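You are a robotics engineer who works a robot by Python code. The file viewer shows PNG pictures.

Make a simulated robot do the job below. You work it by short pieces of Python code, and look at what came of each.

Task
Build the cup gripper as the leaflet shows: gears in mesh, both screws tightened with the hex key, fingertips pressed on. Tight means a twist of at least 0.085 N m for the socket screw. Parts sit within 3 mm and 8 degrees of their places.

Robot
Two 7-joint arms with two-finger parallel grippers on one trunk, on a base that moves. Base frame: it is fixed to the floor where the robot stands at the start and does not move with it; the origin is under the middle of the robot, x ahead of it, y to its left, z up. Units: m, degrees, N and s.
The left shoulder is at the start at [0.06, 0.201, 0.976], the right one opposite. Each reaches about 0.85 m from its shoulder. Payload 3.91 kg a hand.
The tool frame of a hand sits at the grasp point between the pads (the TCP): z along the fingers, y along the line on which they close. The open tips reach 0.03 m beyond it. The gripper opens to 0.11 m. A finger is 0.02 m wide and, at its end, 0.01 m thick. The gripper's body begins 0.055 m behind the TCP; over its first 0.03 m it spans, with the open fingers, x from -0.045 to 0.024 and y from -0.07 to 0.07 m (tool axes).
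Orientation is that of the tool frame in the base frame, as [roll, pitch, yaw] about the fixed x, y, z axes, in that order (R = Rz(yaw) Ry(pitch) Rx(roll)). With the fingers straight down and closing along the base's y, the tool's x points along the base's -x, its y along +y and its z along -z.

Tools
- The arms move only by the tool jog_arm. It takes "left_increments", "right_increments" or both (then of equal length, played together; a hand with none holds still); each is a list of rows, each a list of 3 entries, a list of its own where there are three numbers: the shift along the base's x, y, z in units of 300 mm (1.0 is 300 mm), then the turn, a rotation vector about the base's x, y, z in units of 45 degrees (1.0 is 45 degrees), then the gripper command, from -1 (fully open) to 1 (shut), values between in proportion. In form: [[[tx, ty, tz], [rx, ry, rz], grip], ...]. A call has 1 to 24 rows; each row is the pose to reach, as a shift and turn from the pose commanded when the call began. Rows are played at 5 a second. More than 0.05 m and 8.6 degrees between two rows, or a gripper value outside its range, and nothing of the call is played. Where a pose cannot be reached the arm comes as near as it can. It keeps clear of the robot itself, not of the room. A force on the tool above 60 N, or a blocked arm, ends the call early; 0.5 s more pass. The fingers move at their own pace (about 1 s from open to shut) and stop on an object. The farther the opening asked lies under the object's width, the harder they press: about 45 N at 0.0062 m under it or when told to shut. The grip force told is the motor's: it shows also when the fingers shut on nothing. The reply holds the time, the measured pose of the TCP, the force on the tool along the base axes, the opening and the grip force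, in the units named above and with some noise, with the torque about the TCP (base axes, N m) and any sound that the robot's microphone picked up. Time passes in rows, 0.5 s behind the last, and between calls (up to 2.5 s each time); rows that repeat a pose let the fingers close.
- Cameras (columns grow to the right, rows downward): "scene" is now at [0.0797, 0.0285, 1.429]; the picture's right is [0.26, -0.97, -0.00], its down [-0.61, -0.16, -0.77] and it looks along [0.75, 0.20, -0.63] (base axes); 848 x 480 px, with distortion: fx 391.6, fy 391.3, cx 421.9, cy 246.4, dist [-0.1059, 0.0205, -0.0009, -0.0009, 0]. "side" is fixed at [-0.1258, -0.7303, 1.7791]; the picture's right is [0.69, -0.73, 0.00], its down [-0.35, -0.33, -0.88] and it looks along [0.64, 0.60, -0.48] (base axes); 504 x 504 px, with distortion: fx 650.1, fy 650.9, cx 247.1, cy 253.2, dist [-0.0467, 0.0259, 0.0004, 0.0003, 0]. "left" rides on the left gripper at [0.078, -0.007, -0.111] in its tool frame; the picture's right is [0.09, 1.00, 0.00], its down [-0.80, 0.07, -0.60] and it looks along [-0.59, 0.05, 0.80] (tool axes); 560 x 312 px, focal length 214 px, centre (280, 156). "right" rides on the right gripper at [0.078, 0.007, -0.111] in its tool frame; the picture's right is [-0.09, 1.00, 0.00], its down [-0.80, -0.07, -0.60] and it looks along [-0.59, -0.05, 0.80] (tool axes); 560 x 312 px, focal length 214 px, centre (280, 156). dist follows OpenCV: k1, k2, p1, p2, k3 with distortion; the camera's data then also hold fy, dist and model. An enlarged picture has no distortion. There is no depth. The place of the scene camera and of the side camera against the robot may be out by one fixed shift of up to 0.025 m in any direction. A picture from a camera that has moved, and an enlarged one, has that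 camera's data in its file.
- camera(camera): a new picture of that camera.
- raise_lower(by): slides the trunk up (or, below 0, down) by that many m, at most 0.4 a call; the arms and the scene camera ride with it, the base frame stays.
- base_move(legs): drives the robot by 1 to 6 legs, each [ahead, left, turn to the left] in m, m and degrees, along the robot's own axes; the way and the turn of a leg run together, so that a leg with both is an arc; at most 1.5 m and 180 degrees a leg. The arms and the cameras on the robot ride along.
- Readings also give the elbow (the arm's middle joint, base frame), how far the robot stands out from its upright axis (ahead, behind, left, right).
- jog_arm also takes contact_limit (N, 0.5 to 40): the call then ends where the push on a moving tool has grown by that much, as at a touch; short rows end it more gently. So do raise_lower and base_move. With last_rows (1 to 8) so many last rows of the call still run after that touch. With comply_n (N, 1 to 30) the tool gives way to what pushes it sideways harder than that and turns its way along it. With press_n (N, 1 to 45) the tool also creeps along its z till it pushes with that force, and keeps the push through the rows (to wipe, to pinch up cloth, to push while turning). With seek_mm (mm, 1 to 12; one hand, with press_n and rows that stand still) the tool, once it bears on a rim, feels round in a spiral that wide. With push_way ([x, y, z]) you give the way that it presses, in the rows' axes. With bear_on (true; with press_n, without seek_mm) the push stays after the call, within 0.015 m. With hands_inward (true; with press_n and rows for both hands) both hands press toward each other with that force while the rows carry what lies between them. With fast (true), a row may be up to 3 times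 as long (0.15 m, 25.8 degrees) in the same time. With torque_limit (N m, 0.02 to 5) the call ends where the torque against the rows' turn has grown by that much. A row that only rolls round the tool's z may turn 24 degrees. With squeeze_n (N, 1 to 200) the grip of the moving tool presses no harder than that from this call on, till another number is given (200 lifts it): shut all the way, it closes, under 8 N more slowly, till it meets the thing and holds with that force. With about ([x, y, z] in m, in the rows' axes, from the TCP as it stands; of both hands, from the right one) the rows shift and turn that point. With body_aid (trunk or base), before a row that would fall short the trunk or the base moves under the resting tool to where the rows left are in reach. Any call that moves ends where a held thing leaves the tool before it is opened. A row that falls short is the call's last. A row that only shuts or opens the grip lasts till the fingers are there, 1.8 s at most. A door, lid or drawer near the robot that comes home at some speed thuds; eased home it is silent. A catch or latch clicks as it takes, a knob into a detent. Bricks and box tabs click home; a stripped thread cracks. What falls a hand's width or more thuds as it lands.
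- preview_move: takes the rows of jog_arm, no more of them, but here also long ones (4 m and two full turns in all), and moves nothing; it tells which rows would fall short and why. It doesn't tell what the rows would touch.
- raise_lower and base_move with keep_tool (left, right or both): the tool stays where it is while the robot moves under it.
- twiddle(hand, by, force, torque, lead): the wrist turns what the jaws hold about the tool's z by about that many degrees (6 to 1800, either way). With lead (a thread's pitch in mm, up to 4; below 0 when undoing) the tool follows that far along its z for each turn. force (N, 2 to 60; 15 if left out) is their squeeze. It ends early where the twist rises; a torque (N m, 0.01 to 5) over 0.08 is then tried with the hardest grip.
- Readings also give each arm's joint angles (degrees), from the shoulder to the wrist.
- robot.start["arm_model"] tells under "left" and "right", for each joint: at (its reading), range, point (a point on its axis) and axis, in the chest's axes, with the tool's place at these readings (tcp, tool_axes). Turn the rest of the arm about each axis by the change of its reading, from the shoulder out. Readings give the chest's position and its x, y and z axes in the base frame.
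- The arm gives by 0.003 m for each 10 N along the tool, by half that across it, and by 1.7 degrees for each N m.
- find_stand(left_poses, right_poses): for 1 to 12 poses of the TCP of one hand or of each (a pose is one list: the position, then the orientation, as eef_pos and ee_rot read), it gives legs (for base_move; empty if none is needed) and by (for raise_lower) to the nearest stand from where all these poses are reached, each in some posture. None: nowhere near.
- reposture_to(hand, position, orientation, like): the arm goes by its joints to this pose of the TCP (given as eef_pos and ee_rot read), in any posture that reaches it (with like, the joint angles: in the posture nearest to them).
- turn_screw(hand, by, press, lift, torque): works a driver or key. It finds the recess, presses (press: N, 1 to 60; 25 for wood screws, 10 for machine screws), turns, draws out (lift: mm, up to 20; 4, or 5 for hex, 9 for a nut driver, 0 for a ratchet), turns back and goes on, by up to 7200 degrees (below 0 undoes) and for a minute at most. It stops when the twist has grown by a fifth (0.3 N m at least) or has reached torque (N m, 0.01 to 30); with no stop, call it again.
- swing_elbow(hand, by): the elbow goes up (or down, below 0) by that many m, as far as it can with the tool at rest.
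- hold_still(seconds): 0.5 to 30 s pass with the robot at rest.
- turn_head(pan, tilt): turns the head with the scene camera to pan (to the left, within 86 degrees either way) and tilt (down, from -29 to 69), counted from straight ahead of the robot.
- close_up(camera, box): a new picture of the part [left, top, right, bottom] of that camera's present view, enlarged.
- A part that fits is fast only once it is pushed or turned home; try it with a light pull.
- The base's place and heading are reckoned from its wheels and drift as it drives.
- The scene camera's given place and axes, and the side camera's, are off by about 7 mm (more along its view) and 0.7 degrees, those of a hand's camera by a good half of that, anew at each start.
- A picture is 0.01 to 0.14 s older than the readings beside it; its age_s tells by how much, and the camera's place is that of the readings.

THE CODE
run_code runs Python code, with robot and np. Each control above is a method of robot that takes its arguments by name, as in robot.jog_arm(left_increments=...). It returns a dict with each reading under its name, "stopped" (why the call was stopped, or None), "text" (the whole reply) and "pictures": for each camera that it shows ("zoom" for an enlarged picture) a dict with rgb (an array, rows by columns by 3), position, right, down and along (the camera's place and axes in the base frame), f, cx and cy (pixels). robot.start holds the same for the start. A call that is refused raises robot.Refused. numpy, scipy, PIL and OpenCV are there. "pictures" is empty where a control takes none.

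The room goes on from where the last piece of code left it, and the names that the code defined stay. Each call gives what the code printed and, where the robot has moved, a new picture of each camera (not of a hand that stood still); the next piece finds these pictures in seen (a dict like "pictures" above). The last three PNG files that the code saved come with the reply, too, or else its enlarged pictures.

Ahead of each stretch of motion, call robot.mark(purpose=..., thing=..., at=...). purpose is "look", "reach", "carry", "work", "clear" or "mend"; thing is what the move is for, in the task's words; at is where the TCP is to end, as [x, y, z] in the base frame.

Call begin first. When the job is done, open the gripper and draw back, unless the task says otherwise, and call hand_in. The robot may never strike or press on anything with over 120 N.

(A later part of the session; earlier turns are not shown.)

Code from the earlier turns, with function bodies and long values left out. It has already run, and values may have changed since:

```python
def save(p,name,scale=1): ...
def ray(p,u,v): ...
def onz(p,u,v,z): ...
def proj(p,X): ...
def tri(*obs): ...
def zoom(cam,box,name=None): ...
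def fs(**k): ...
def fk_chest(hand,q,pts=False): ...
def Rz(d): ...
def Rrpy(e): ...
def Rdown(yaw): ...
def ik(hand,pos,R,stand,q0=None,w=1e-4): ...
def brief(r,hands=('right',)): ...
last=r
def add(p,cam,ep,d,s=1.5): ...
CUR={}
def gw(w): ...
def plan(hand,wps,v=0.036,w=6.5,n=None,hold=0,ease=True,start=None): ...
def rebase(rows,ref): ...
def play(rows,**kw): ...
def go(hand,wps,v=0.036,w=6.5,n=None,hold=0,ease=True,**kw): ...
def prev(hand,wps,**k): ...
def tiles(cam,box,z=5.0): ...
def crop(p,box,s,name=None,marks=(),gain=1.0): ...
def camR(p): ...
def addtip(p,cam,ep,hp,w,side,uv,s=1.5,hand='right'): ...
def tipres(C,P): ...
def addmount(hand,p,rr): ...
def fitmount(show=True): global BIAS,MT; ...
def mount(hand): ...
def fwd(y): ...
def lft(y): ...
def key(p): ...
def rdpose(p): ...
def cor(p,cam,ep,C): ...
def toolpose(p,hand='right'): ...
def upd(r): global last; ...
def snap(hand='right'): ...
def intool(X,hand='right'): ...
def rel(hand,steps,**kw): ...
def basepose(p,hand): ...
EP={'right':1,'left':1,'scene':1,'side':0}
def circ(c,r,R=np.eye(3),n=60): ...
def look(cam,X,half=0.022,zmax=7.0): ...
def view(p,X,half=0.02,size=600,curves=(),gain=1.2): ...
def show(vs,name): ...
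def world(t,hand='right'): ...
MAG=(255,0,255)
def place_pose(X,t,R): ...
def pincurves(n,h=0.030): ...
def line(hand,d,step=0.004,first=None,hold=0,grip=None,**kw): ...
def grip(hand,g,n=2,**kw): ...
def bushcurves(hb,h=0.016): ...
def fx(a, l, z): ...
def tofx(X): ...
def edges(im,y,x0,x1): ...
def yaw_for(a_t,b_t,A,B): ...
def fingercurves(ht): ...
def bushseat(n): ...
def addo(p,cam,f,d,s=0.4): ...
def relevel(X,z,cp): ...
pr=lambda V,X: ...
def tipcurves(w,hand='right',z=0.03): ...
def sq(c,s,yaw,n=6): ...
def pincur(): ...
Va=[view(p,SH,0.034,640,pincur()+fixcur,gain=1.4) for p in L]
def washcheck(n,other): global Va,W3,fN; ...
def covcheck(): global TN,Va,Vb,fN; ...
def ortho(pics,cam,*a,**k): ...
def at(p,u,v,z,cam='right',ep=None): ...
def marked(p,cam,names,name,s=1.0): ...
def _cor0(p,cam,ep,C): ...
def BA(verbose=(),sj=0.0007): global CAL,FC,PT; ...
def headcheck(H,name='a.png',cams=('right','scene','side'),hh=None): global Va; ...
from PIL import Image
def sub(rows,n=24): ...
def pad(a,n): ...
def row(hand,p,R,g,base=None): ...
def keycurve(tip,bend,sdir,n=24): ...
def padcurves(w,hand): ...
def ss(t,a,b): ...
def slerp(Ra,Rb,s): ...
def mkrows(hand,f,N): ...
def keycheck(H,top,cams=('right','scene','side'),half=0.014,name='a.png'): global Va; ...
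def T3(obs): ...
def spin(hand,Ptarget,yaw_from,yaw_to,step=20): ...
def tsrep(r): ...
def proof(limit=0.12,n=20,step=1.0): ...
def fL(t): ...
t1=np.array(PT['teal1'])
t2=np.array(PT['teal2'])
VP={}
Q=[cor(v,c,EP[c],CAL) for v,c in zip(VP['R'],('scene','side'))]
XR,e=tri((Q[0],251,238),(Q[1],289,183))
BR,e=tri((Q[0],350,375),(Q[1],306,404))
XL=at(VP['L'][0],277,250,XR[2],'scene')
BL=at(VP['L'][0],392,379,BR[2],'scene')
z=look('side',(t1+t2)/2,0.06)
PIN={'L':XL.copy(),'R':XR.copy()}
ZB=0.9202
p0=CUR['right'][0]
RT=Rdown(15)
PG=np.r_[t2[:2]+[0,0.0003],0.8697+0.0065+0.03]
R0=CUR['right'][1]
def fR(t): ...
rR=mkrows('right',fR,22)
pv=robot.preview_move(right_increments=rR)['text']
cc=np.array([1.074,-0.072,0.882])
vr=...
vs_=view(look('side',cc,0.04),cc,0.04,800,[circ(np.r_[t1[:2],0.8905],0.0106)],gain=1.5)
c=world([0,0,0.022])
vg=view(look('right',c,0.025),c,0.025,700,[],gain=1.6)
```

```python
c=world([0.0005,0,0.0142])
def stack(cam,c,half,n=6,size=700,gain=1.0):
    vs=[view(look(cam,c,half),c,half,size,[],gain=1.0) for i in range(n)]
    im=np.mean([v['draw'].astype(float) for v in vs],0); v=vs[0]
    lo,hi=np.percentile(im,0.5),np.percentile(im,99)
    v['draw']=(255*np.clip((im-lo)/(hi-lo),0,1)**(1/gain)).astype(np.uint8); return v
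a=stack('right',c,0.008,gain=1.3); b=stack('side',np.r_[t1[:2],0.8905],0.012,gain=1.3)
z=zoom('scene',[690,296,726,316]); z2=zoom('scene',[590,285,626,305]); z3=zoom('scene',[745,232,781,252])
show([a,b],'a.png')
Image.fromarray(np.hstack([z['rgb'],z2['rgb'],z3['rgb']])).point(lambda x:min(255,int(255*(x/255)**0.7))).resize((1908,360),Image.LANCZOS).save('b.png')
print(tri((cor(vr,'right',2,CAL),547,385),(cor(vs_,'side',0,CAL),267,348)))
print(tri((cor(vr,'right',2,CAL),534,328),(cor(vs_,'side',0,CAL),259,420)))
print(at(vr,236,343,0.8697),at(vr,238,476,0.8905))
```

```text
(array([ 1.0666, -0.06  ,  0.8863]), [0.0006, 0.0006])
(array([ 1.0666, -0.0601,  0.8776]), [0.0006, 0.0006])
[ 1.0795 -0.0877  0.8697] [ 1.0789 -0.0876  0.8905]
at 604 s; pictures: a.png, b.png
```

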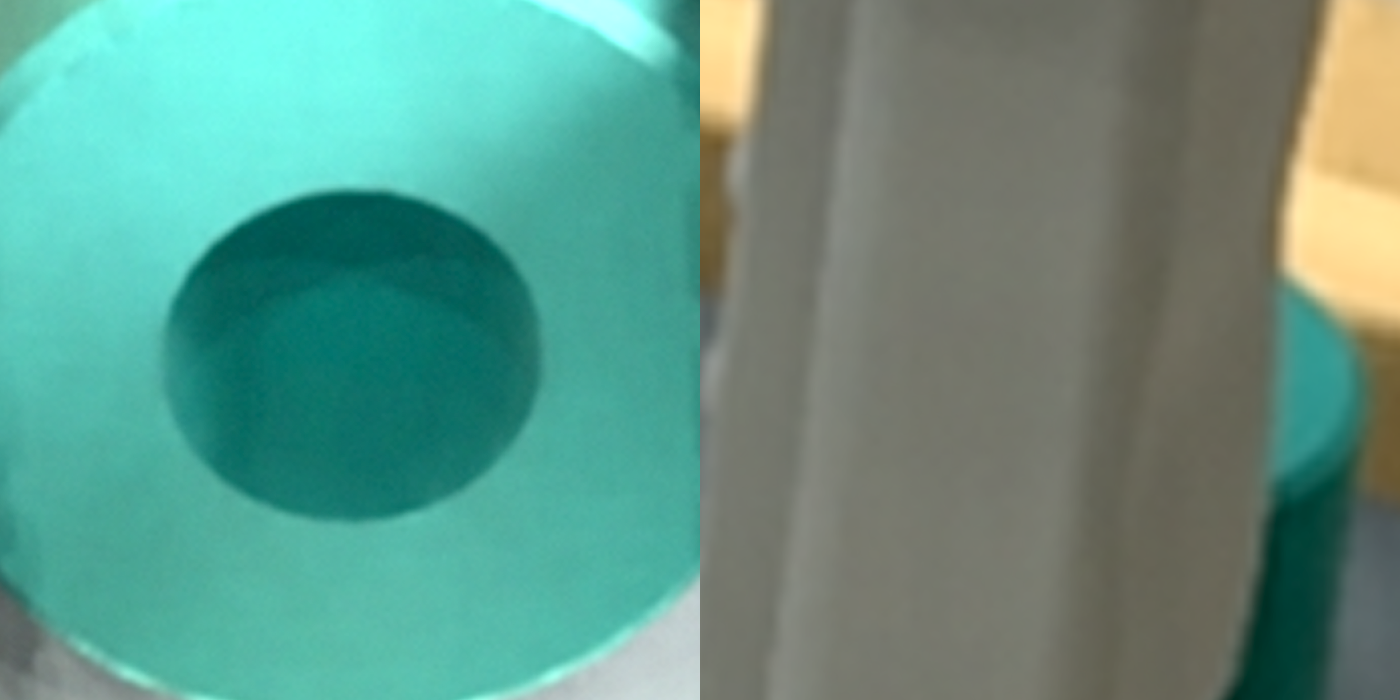

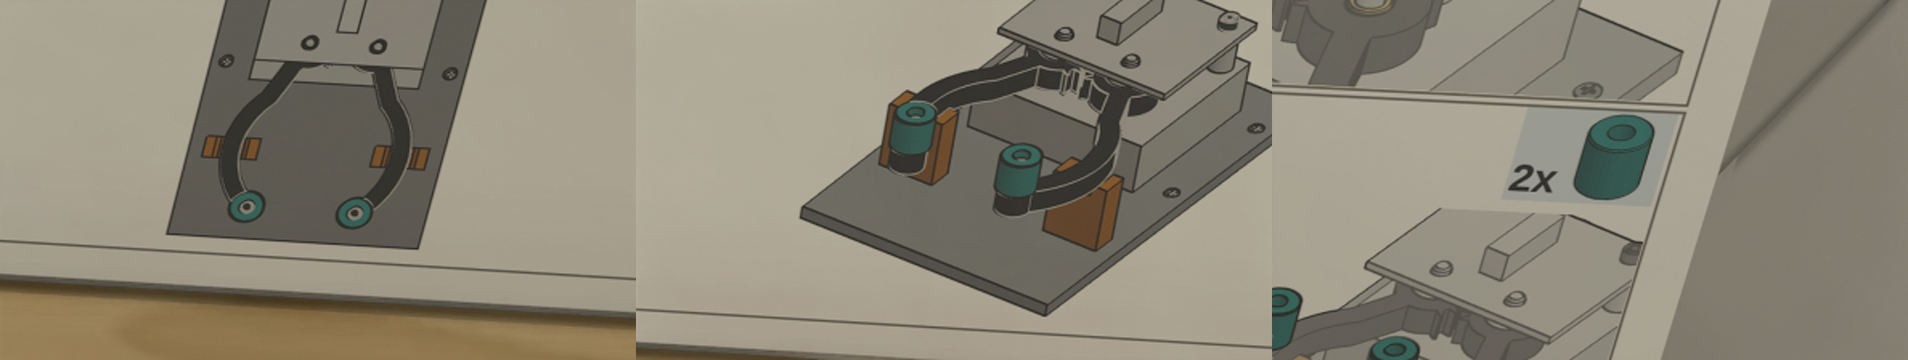

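```python
top=at(vg,353,401,0.8905); TT=intool(np.r_[top[:2],0.8697]); print('bottom centre in tool',TT)
TT[1]=0.0
PEG=np.array([1.0666,-0.0601]); t1=np.array([1.0793,-0.0877,0.8905])
p0=CUR['right'][0]; RP=Rdown(20)
PP=place_pose(PIN['L']+[0,0,0.0045],TT,RP)
wps=[(p0+[0,0,0.04],None,None),([0.97,-0.03,1.03],None,None),([0.86,0.18,1.085],None,None),([0.70,0.335,1.06],RP,None),(PP+[0.004,-0.002,0.03],RP,None),(PP,RP,None)]
rR=plan('right',wps,v=0.038); print(len(rR))
pv=robot.preview_move(right_increments=sub(rR))['text']; print(pv)
def tealcheck(k,cams,half=0.026,name='a.png'):
    global Va
    R=CUR['right'][1]; b=world(TT); t=world(TT-[0,0,0.0208]); P=PIN[k]
    cur=[circ(b,0.0106,n=36),circ(t,0.0106,n=36),circ(t,0.0042,n=14),(circ(P-[0,0,0.0012],0.004,n=14),MAG),(circ(np.r_[P[:2],ZB],0.009,n=30),MAG),(circ(np.r_[P[:2],ZB],0.004,n=14),MAG)]
    c=np.r_[P[:2],(ZB+t[2])/2]
    Va=[view(look(cam,c,half+0.003),c,half,640,cur,gain=2.0) for cam in cams]; show(Va,name)
    print('bottom - pin top',((b-P)*1000).round(1),'gap to boss',round(1000*(b[2]-ZB),1))
if pv.startswith('every'):
    robot.mark(purpose='carry',thing='teal fingertip',at=PP.tolist())
    r=play({'right':rR}); brief(r)
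    pR=snap('right'); tealcheck('L',('right','scene','left'))
```

```text
bottom centre in tool [0.0003 0.0001 0.0351]
27
every row is in reach
  >> right joints allow a turn about the tool's z of: [160.0, -260.0]
  >> right joints allow a turn about the tool's z of: [160.0, -260.0]
t=611.0 stopped=None
 right pos [0.5871 0.3943 0.9775] rot [-179.9, 0.6, -159.9] F [0.6, -1.0, 0.5] M [0.03, 0.02, -0.01] w 0.0198 gf 45.0
   q [-13.7, 37.5, -12.4, 85.8, -15.0, 59.2, 67.2]
tool [0.5871 0.3931 0.9778] [ 179.94    0.37 -159.91] off mm [ 0.  -1.2  0.3]
bottom - pin top [1.2 0.2 5.3] gap to boss 22.5
at 611 s; pictures: scene, right, side, a.png
```

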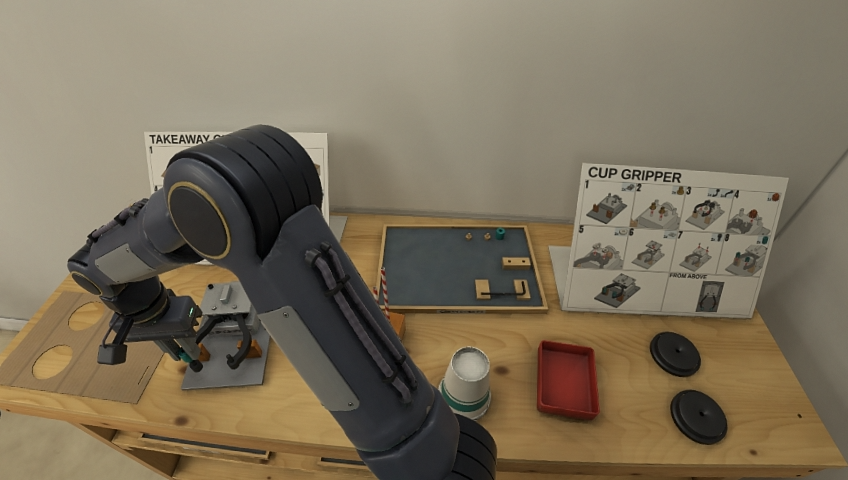

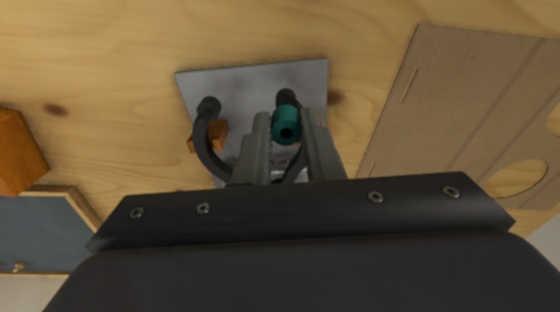

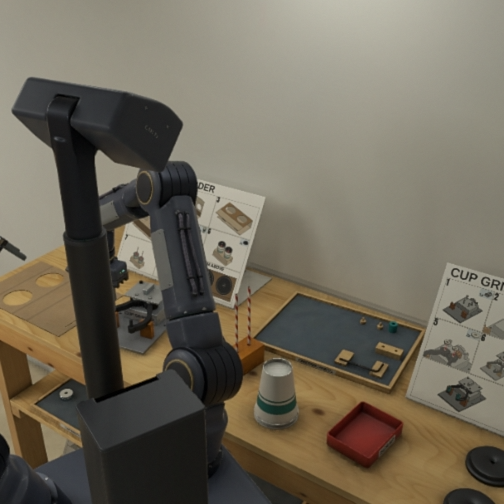

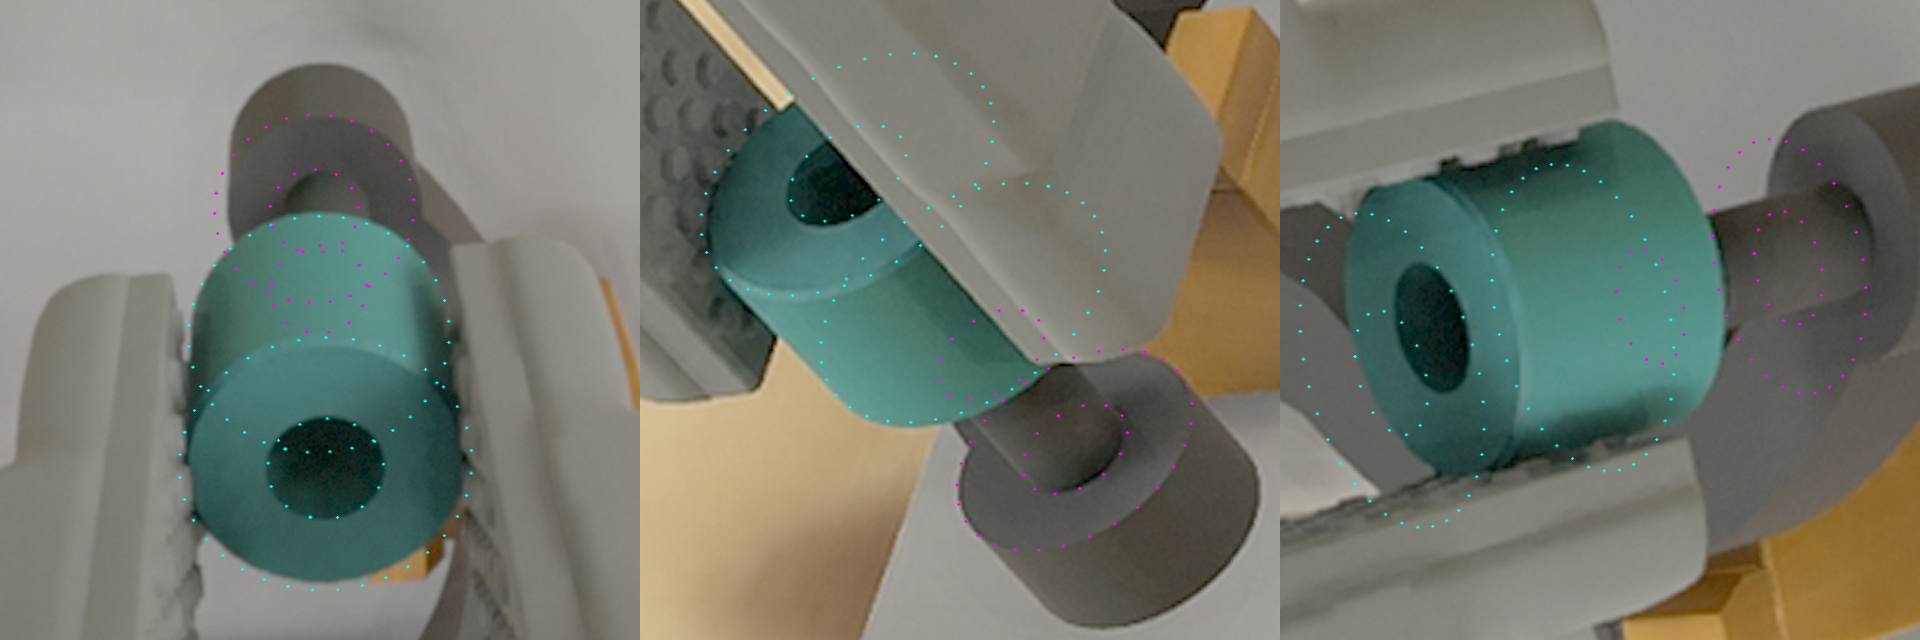

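```python
Q=[cor(v,c,EP[c],CAL) for v,c in zip(Va,('right','scene','left'))]
A=[(325,468),(199,182),(152,327)]; B=[(327,210),(436,449),(560,243)]
for idx in ((0,1,2),(0,1),(0,2),(1,2)):
    a,e=tri(*[(Q[i],*A[i]) for i in idx]); b,e2=tri(*[(Q[i],*B[i]) for i in idx])
    print(idx,((a-b)*1000).round(2),e,e2)
print('tool z',CUR['right'][1][:,2])
vs=[]
for cam in ('scene','left'):
    c=world(TT-[0,0,0.005]); vs.append(view(look(cam,c,0.03),c,0.028,900,[],gain=2.2))
show(vs,'a.png'); Vb=vs
```

```text
(0, 1, 2) [-0.26 -1.8  46.51] [0.0013, 0.0018, 0.0029] [0.0007, 0.002, 0.0025]
(0, 1) [-0.36 -1.62 46.24] [0.0003, 0.0003] [0.0001, 0.0001]
(0, 2) [ 2.88 -0.72 44.12] [0.0008, 0.0008] [0.0008, 0.0008]
(1, 2) [-0.84 -2.25 46.63] [0.0022, 0.0022] [0.0022, 0.0022]
tool z [ 0.0058  0.0032 -1.    ]
at 611 s; pictures: a.png
```

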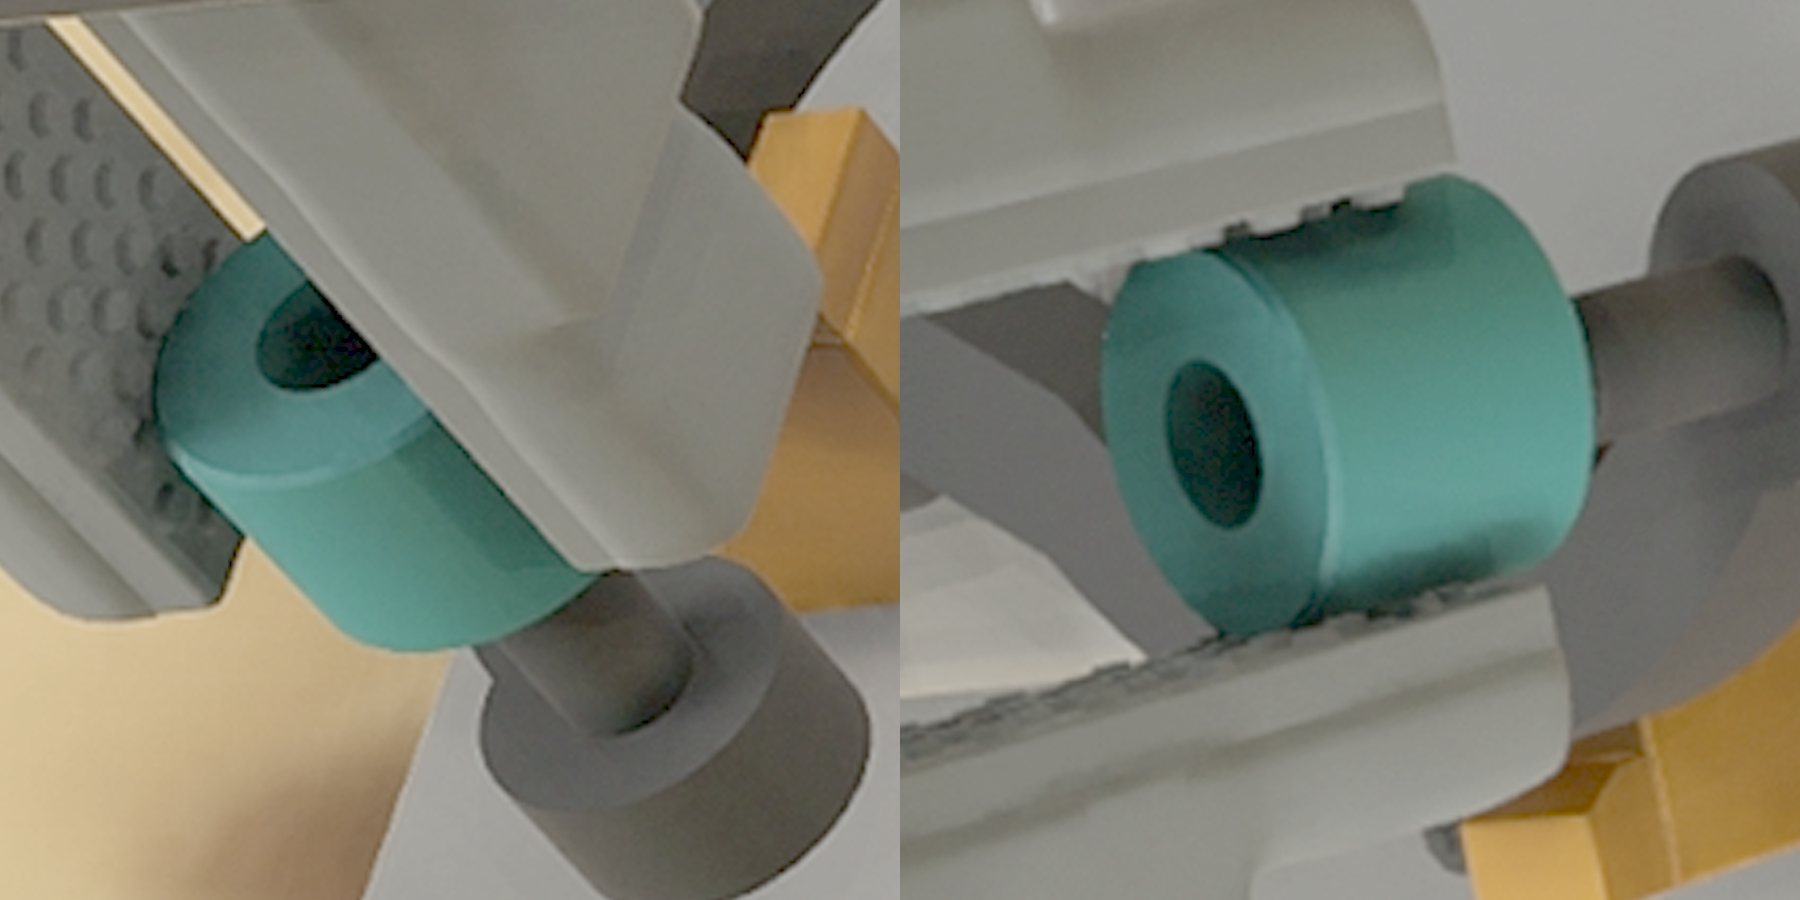

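```python
R=CUR['right'][1]; d=R@np.array([0.0006,0.0012,0])
robot.mark(purpose='work',thing='teal fingertip',at=place_pose(np.r_[PIN['L'][:2],0.9186],TT,RP).tolist())
r=line('right',[0,0,-0.021],step=0.003,first=d,contact_limit=4)
pR=snap('right'); tealcheck('L',('right','scene','left'))
```

```text
>> right joints allow a turn about the tool's z of: [160.0, -270.0] | stopped in row 7 (right hand): the force on the tool changed by as much as was asked; the commanded pose now lies on the row's line, as far along as the tool got
t=612.8 stopped=stopped in row 7 (right hand): the force on the tool changed by as much as was asked; the commanded pose now lies on the row's line, as far along as the tool got
 right pos [0.5869 0.3953 0.9647] rot [-179.9, 0.6, -159.9] F [0.6, -0.4, -0.1] M [0.02, -0.02, 0.02] w 0.0198 gf 44.5
   q [-13.3, 38.8, -12.5, 86.3, -15.0, 57.3, 67.3]
tool [0.5867 0.3949 0.9646] [ 179.92    0.49 -160.  ] off mm [-0.2 -0.4 -0.1]
bottom - pin top [ 0.8  2.  -7.9] gap to boss 9.4
at 613 s; pictures: scene, right, side, a.png
```

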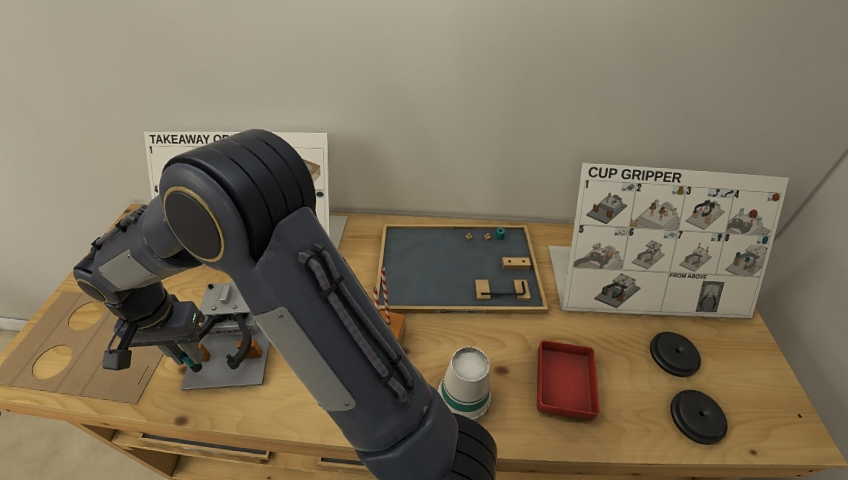

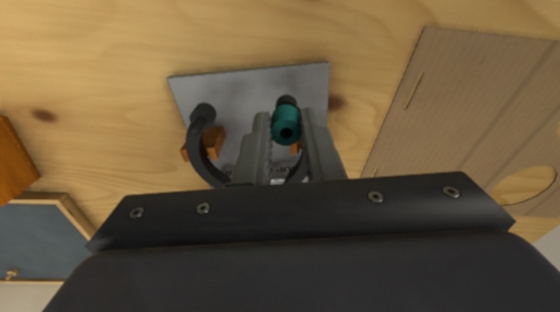

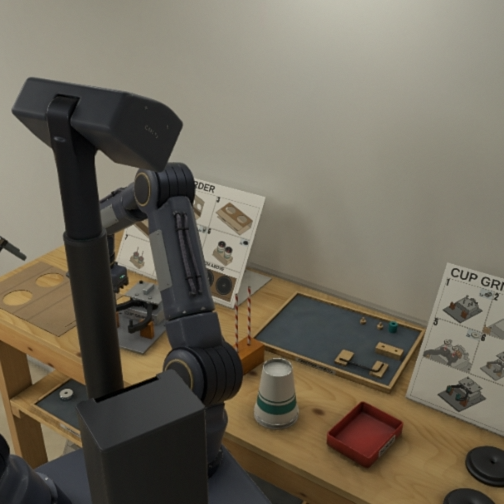

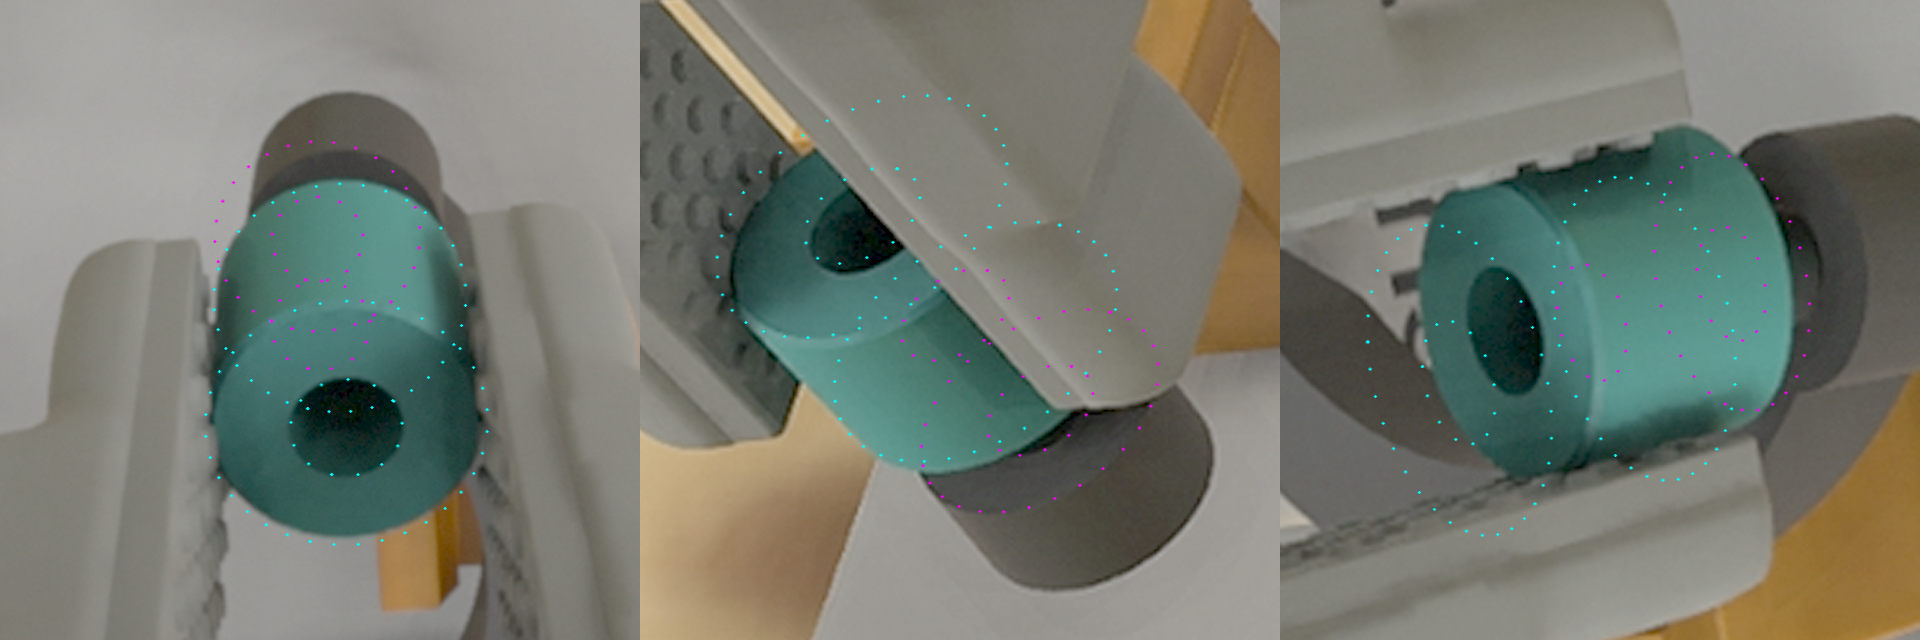

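```python
r=rel('right',[([0,0,0],None,None)]*10,press_n=25); print(r.get('right_mean force'))
pR=snap('right'); tealcheck('L',('right','scene','left'))
```

```text
>> right joints allow a turn about the tool's z of: [160.0, -270.0] | heard: snap
t=615.0 stopped=None
 right pos [0.5858 0.3954 0.9524] rot [179.5, 0.7, -160.0] F [-0.2, -4.9, 24.1] M [0.1, -0.02, -0.02] w 0.0198 gf 45.2
   q [-12.8, 40.0, -12.7, 87.0, -15.0, 54.9, 67.4]
[0.3, -3.78, 16.18]
tool [0.586  0.3945 0.9526] [ 179.45    0.78 -160.01] off mm [ 0.2 -0.9  0.2]
bottom - pin top [  0.2   1.9 -19.9] gap to boss -2.7
at 615 s; pictures: scene, right, side, a.png
```

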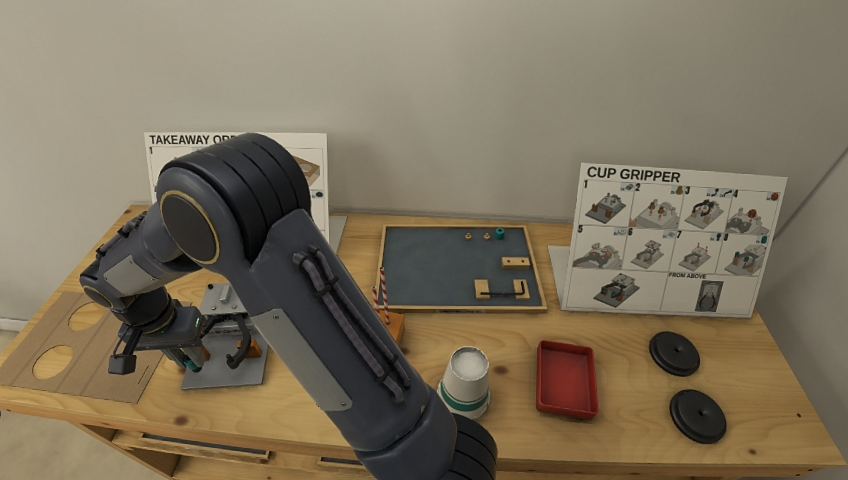

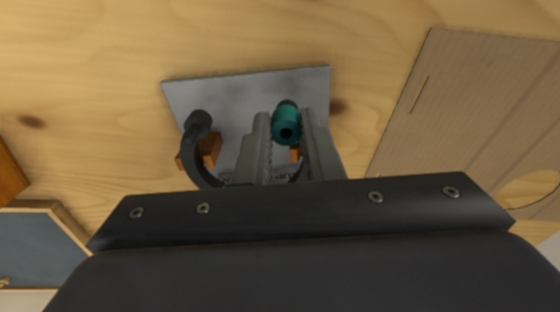

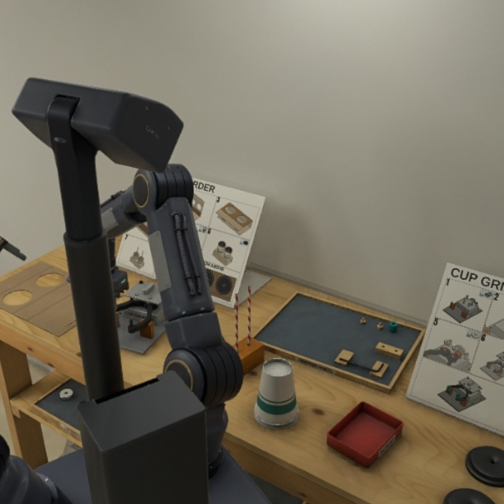

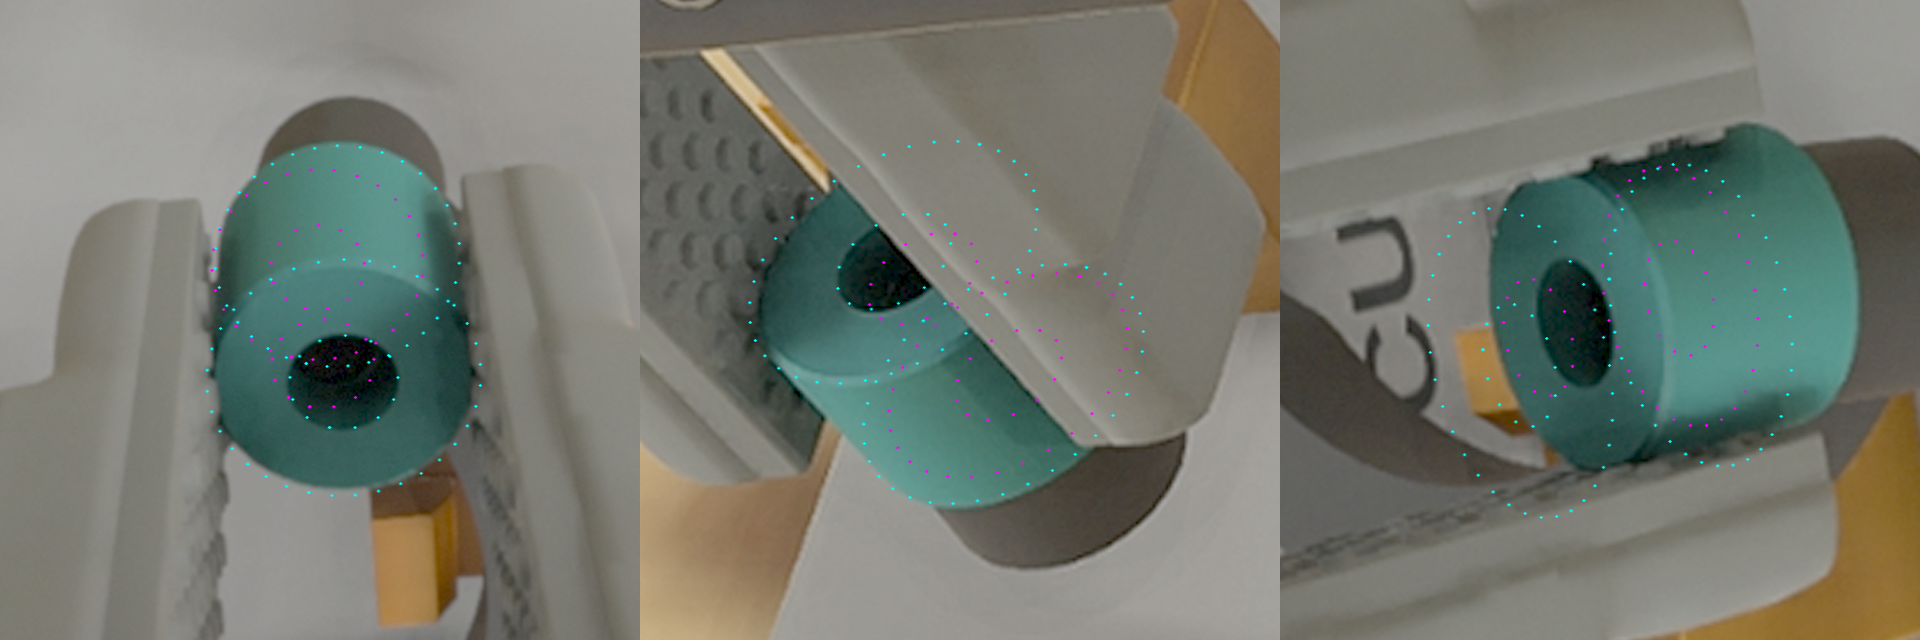

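```python
r=upd(robot.hold_still(seconds=0.5)); brief(r); print(r.get('right_mean force'))
```

```text
t=615.5 stopped=None
 right pos [0.5858 0.3955 0.9524] rot [179.5, 0.7, -160.0] F [0.5, -4.3, 22.9] M [0.13, -0.02, 0.0] w 0.0198 gf 44.7
   q [-12.8, 40.0, -12.7, 87.0, -15.0, 54.9, 67.4]
[0.02, -5.14, 24.29]
at 615 s; pictures: scene, side
```

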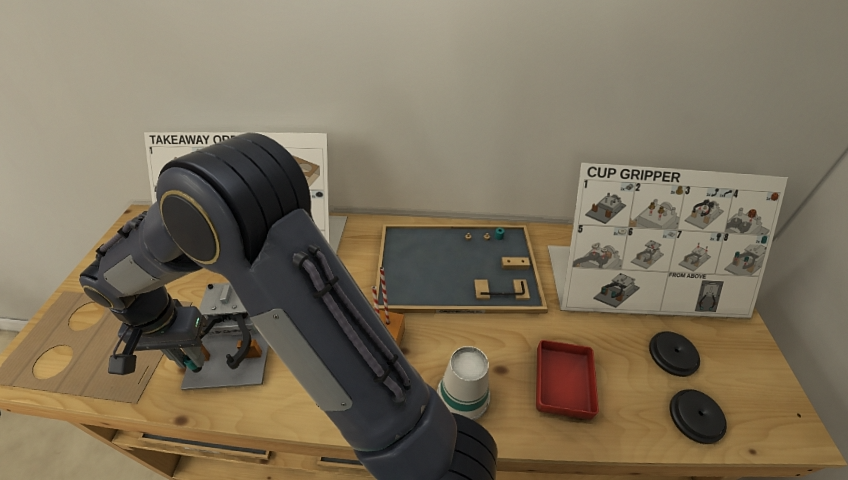

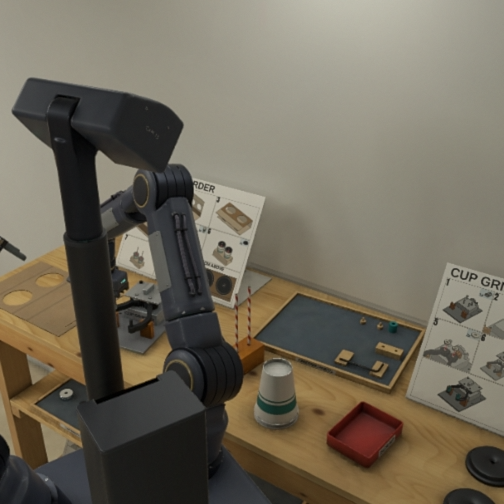

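```python
robot.mark(purpose='clear',thing='teal fingertip',at=(CUR['right'][0]+[0,0,0.04]).tolist())
r=rel('right',[([0,0,0],None,None)]*4,press_n=1.5); print(r.get('right_mean force'))
```

```text
>> right joints allow a turn about the tool's z of: [160.0, -270.0]
t=616.4 stopped=None
 right pos [0.5866 0.3955 0.9537] rot [179.8, 0.5, -159.8] F [-0.9, 0.8, 1.0] M [0.1, -0.01, 0.01] w 0.0198 gf 45.3
   q [-12.9, 39.7, -12.7, 86.9, -14.9, 55.5, 67.3]
[-0.2, -0.81, 7.83]
at 616 s; pictures: scene, side
```

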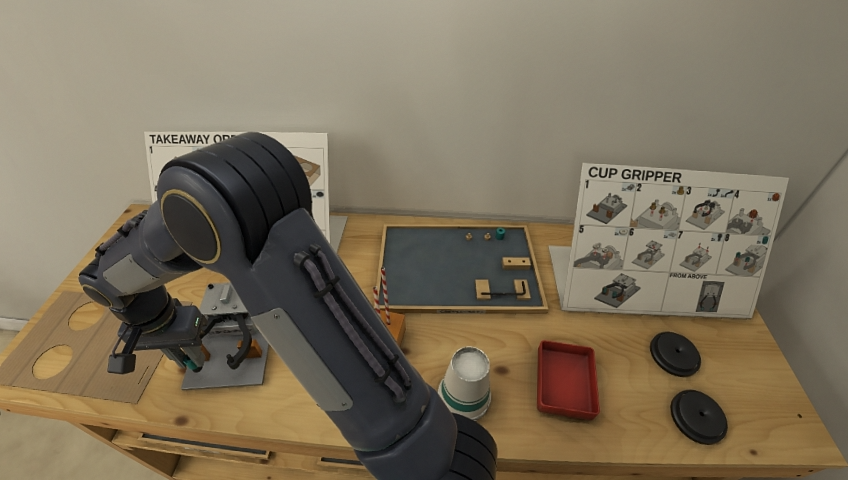

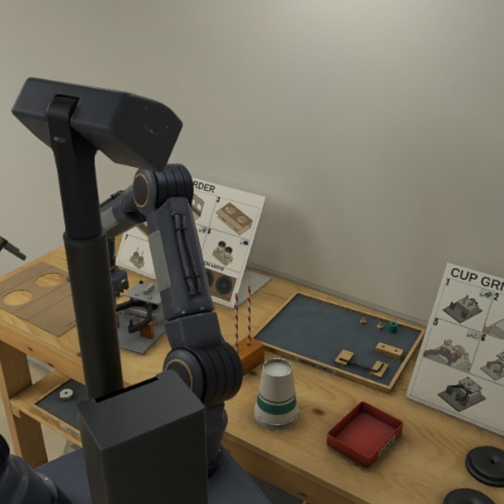

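```python
p0=CUR['right'][0]; RT=Rdown(14)
PG=np.r_[t1[:2],0.9245]+RT@[0.0005,-0.0007,0]
r=grip('right',gw(0.034),n=1)
wps=[(p0+[0,0,0.045],None,None),([0.70,0.335,1.06],None,None),([0.86,0.18,1.085],RT,None),([0.99,-0.02,1.02],RT,gw(0.026)),(PG+[-0.006,0.003,0.028],RT,None),(PG,RT,None)]
rR=plan('right',wps,v=0.038); print(len(rR))
pv=robot.preview_move(right_increments=sub(rR))['text']; print(pv)
def pickcheck():
    global Va
    c=np.r_[(t1[:2]*2+PEG)/3,0.887]
    cur=[circ(t1,0.0106,n=36),circ(t1,0.0042,n=14),(circ(np.r_[PEG,0.8863],0.0027,n=10),MAG),(circ(np.r_[PEG,0.8776],0.007,n=20),MAG)]+padcurves(last['right_grip_width'],'right')
    Va=[view(look(cam,c,0.033),c,0.03,800,cur,gain=1.6) for cam in('right','side')]; show(Va,'a.png')
    print('teal in tool',intool(t1)*1000,'peg',intool(np.r_[PEG,0.8863])*1000)
if pv.startswith('every'):
    robot.mark(purpose='reach',thing='teal fingertip',at=np.r_[PG[:2],0.910].tolist())
    r=play({'right':rR}); brief(r)
    pR=snap('right'); pickcheck()
```

```text
>> right joints allow a turn about the tool's z of: [160.0, -270.0]
t=617.2 stopped=None
 right pos [0.586  0.3946 0.9537] rot [179.9, 0.4, -159.8] F [-0.1, -0.3, -0.3] M [-0.02, 0.0, 0.03] w 0.0339 gf 0.1
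   q [-12.9, 39.8, -12.7, 87.0, -14.9, 55.5, 67.2]
27
every row is in reach
  >> right joints allow a turn about the tool's z of: [200.0, -160.0]
  >> right joints allow a turn about the tool's z of: [200.0, -160.0]
t=624.2 stopped=None
 right pos [ 1.0796 -0.0878  0.9228] rot [180.0, -0.3, -166.0] F [0.4, -0.1, -0.5] M [0.0, 0.01, -0.03] w 0.0267 gf 0.1
   q [67.7, 45.8, -25.5, 43.4, 16.2, 73.7, -22.9]
tool [ 1.0789 -0.0881  0.9235] [ 179.85   -0.25 -166.1 ] off mm [-0.7 -0.3  0.7]
teal in tool [-0.6401  0.1562 33.0284] peg [ 5.0381 29.9878 37.3322]
at 624 s; pictures: scene, right, side, a.png
```

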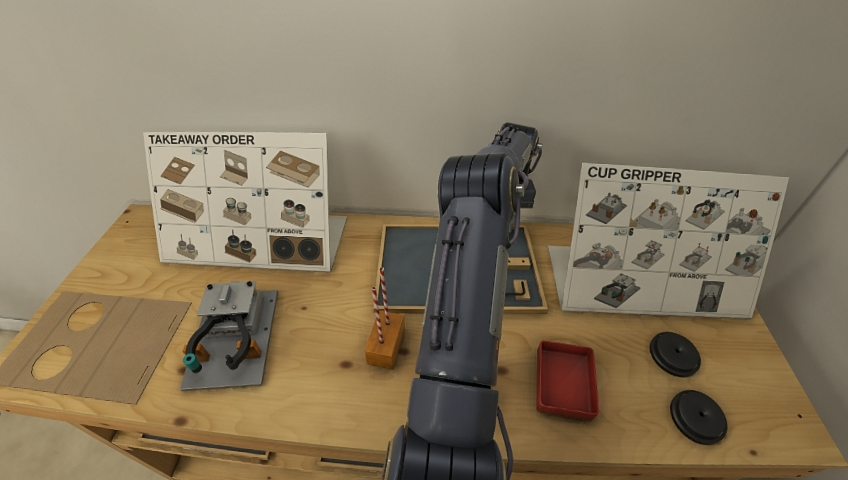

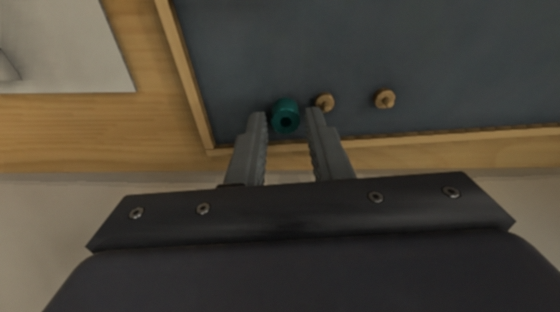

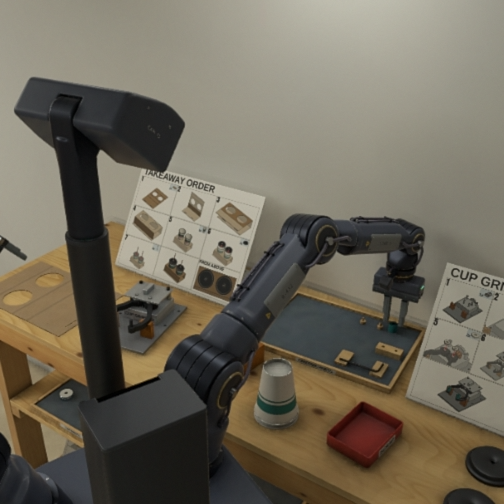

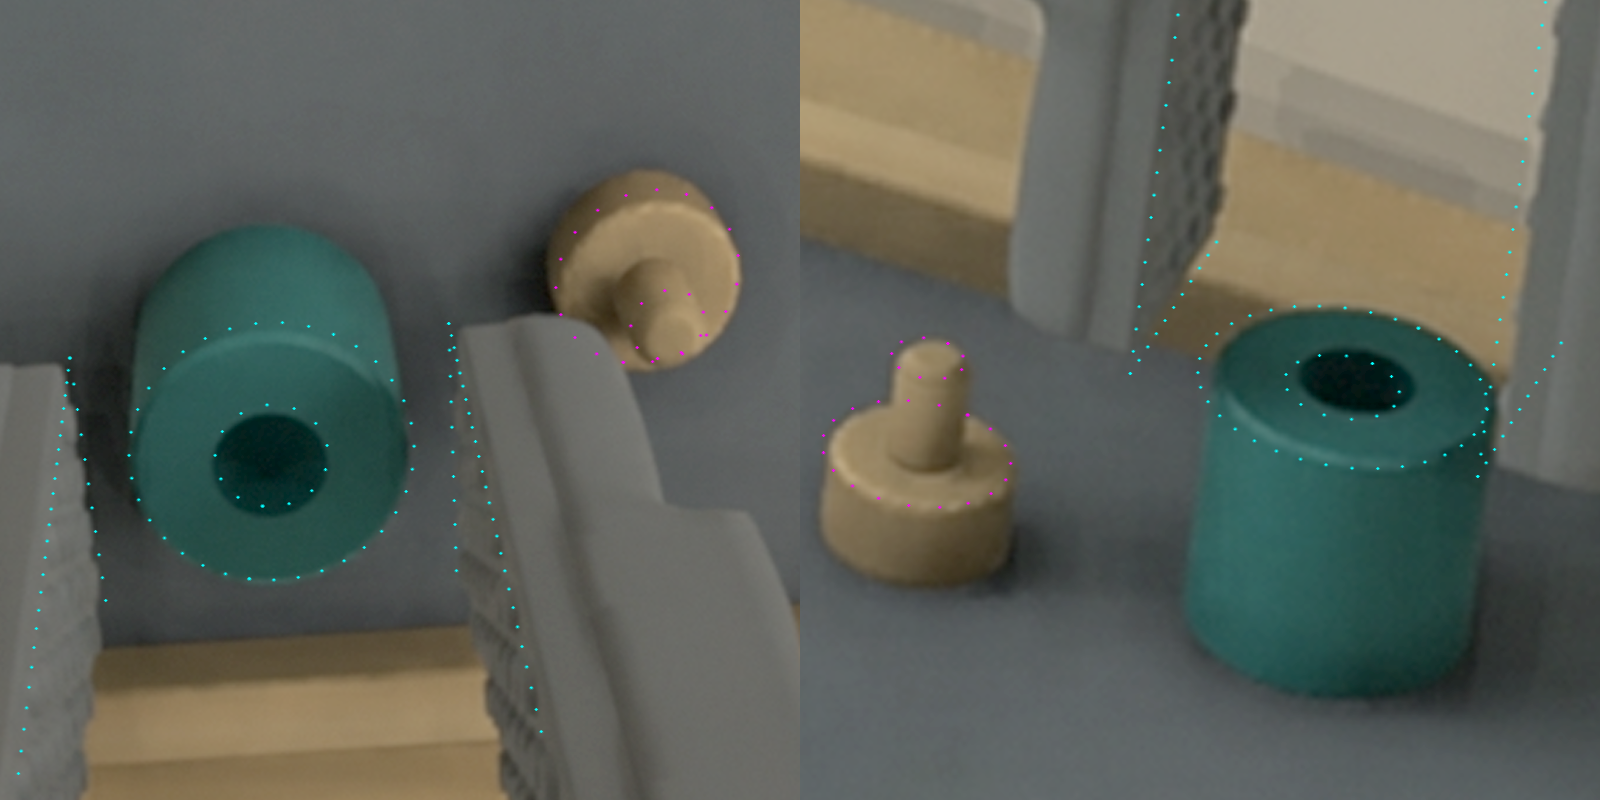

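```python
R=CUR['right'][1]; d=R@np.array([-0.0006,-0.0006,0])
r=line('right',[0,0,0.9098-CUR['right'][0][2]],step=0.0035,first=d,contact_limit=2.5)
pR=snap('right'); pickcheck()
if not r['stopped']:
    r=grip('right',1,n=2)
    pR=snap('right')
    c=world([0,0,0.027]); vg=view(look('right',c,0.025),c,0.025,700,[],gain=1.6); vs_=view(look('side',c,0.025),c,0.025,700,[],gain=1.6); show([vg,vs_],'b.png')
```

```text
>> right joints allow a turn about the tool's z of: [200.0, -160.0]
t=625.3 stopped=None
 right pos [ 1.0804 -0.0873  0.9098] rot [180.0, -0.3, -166.0] F [-0.1, -0.3, 0.3] M [0.01, 0.01, 0.01] w 0.0267 gf 0.0
   q [67.9, 47.0, -25.2, 43.6, 16.4, 72.3, -22.9]
tool [ 1.0801 -0.0878  0.9099] [ 179.97   -0.23 -166.18] off mm [-0.3 -0.5  0.1]
teal in tool [ 0.6601  0.2923 19.3579] peg [ 6.3844 30.1243 23.5974]
  >> right joints allow a turn about the tool's z of: [200.0, -160.0]
t=626.3 stopped=None
 right pos [ 1.0805 -0.0874  0.9102] rot [179.9, -0.3, -166.1] F [0.2, -0.2, 0.2] M [-0.02, 0.01, 0.02] w 0.0191 gf 44.9
   q [67.9, 47.1, -25.3, 43.4, 16.4, 72.5, -22.9]
tool [ 1.0802 -0.088   0.9103] [ 180.     -0.31 -166.17] off mm [-0.3 -0.6  0.1]
at 626 s; pictures: scene, right, side, a.png, b.png
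```

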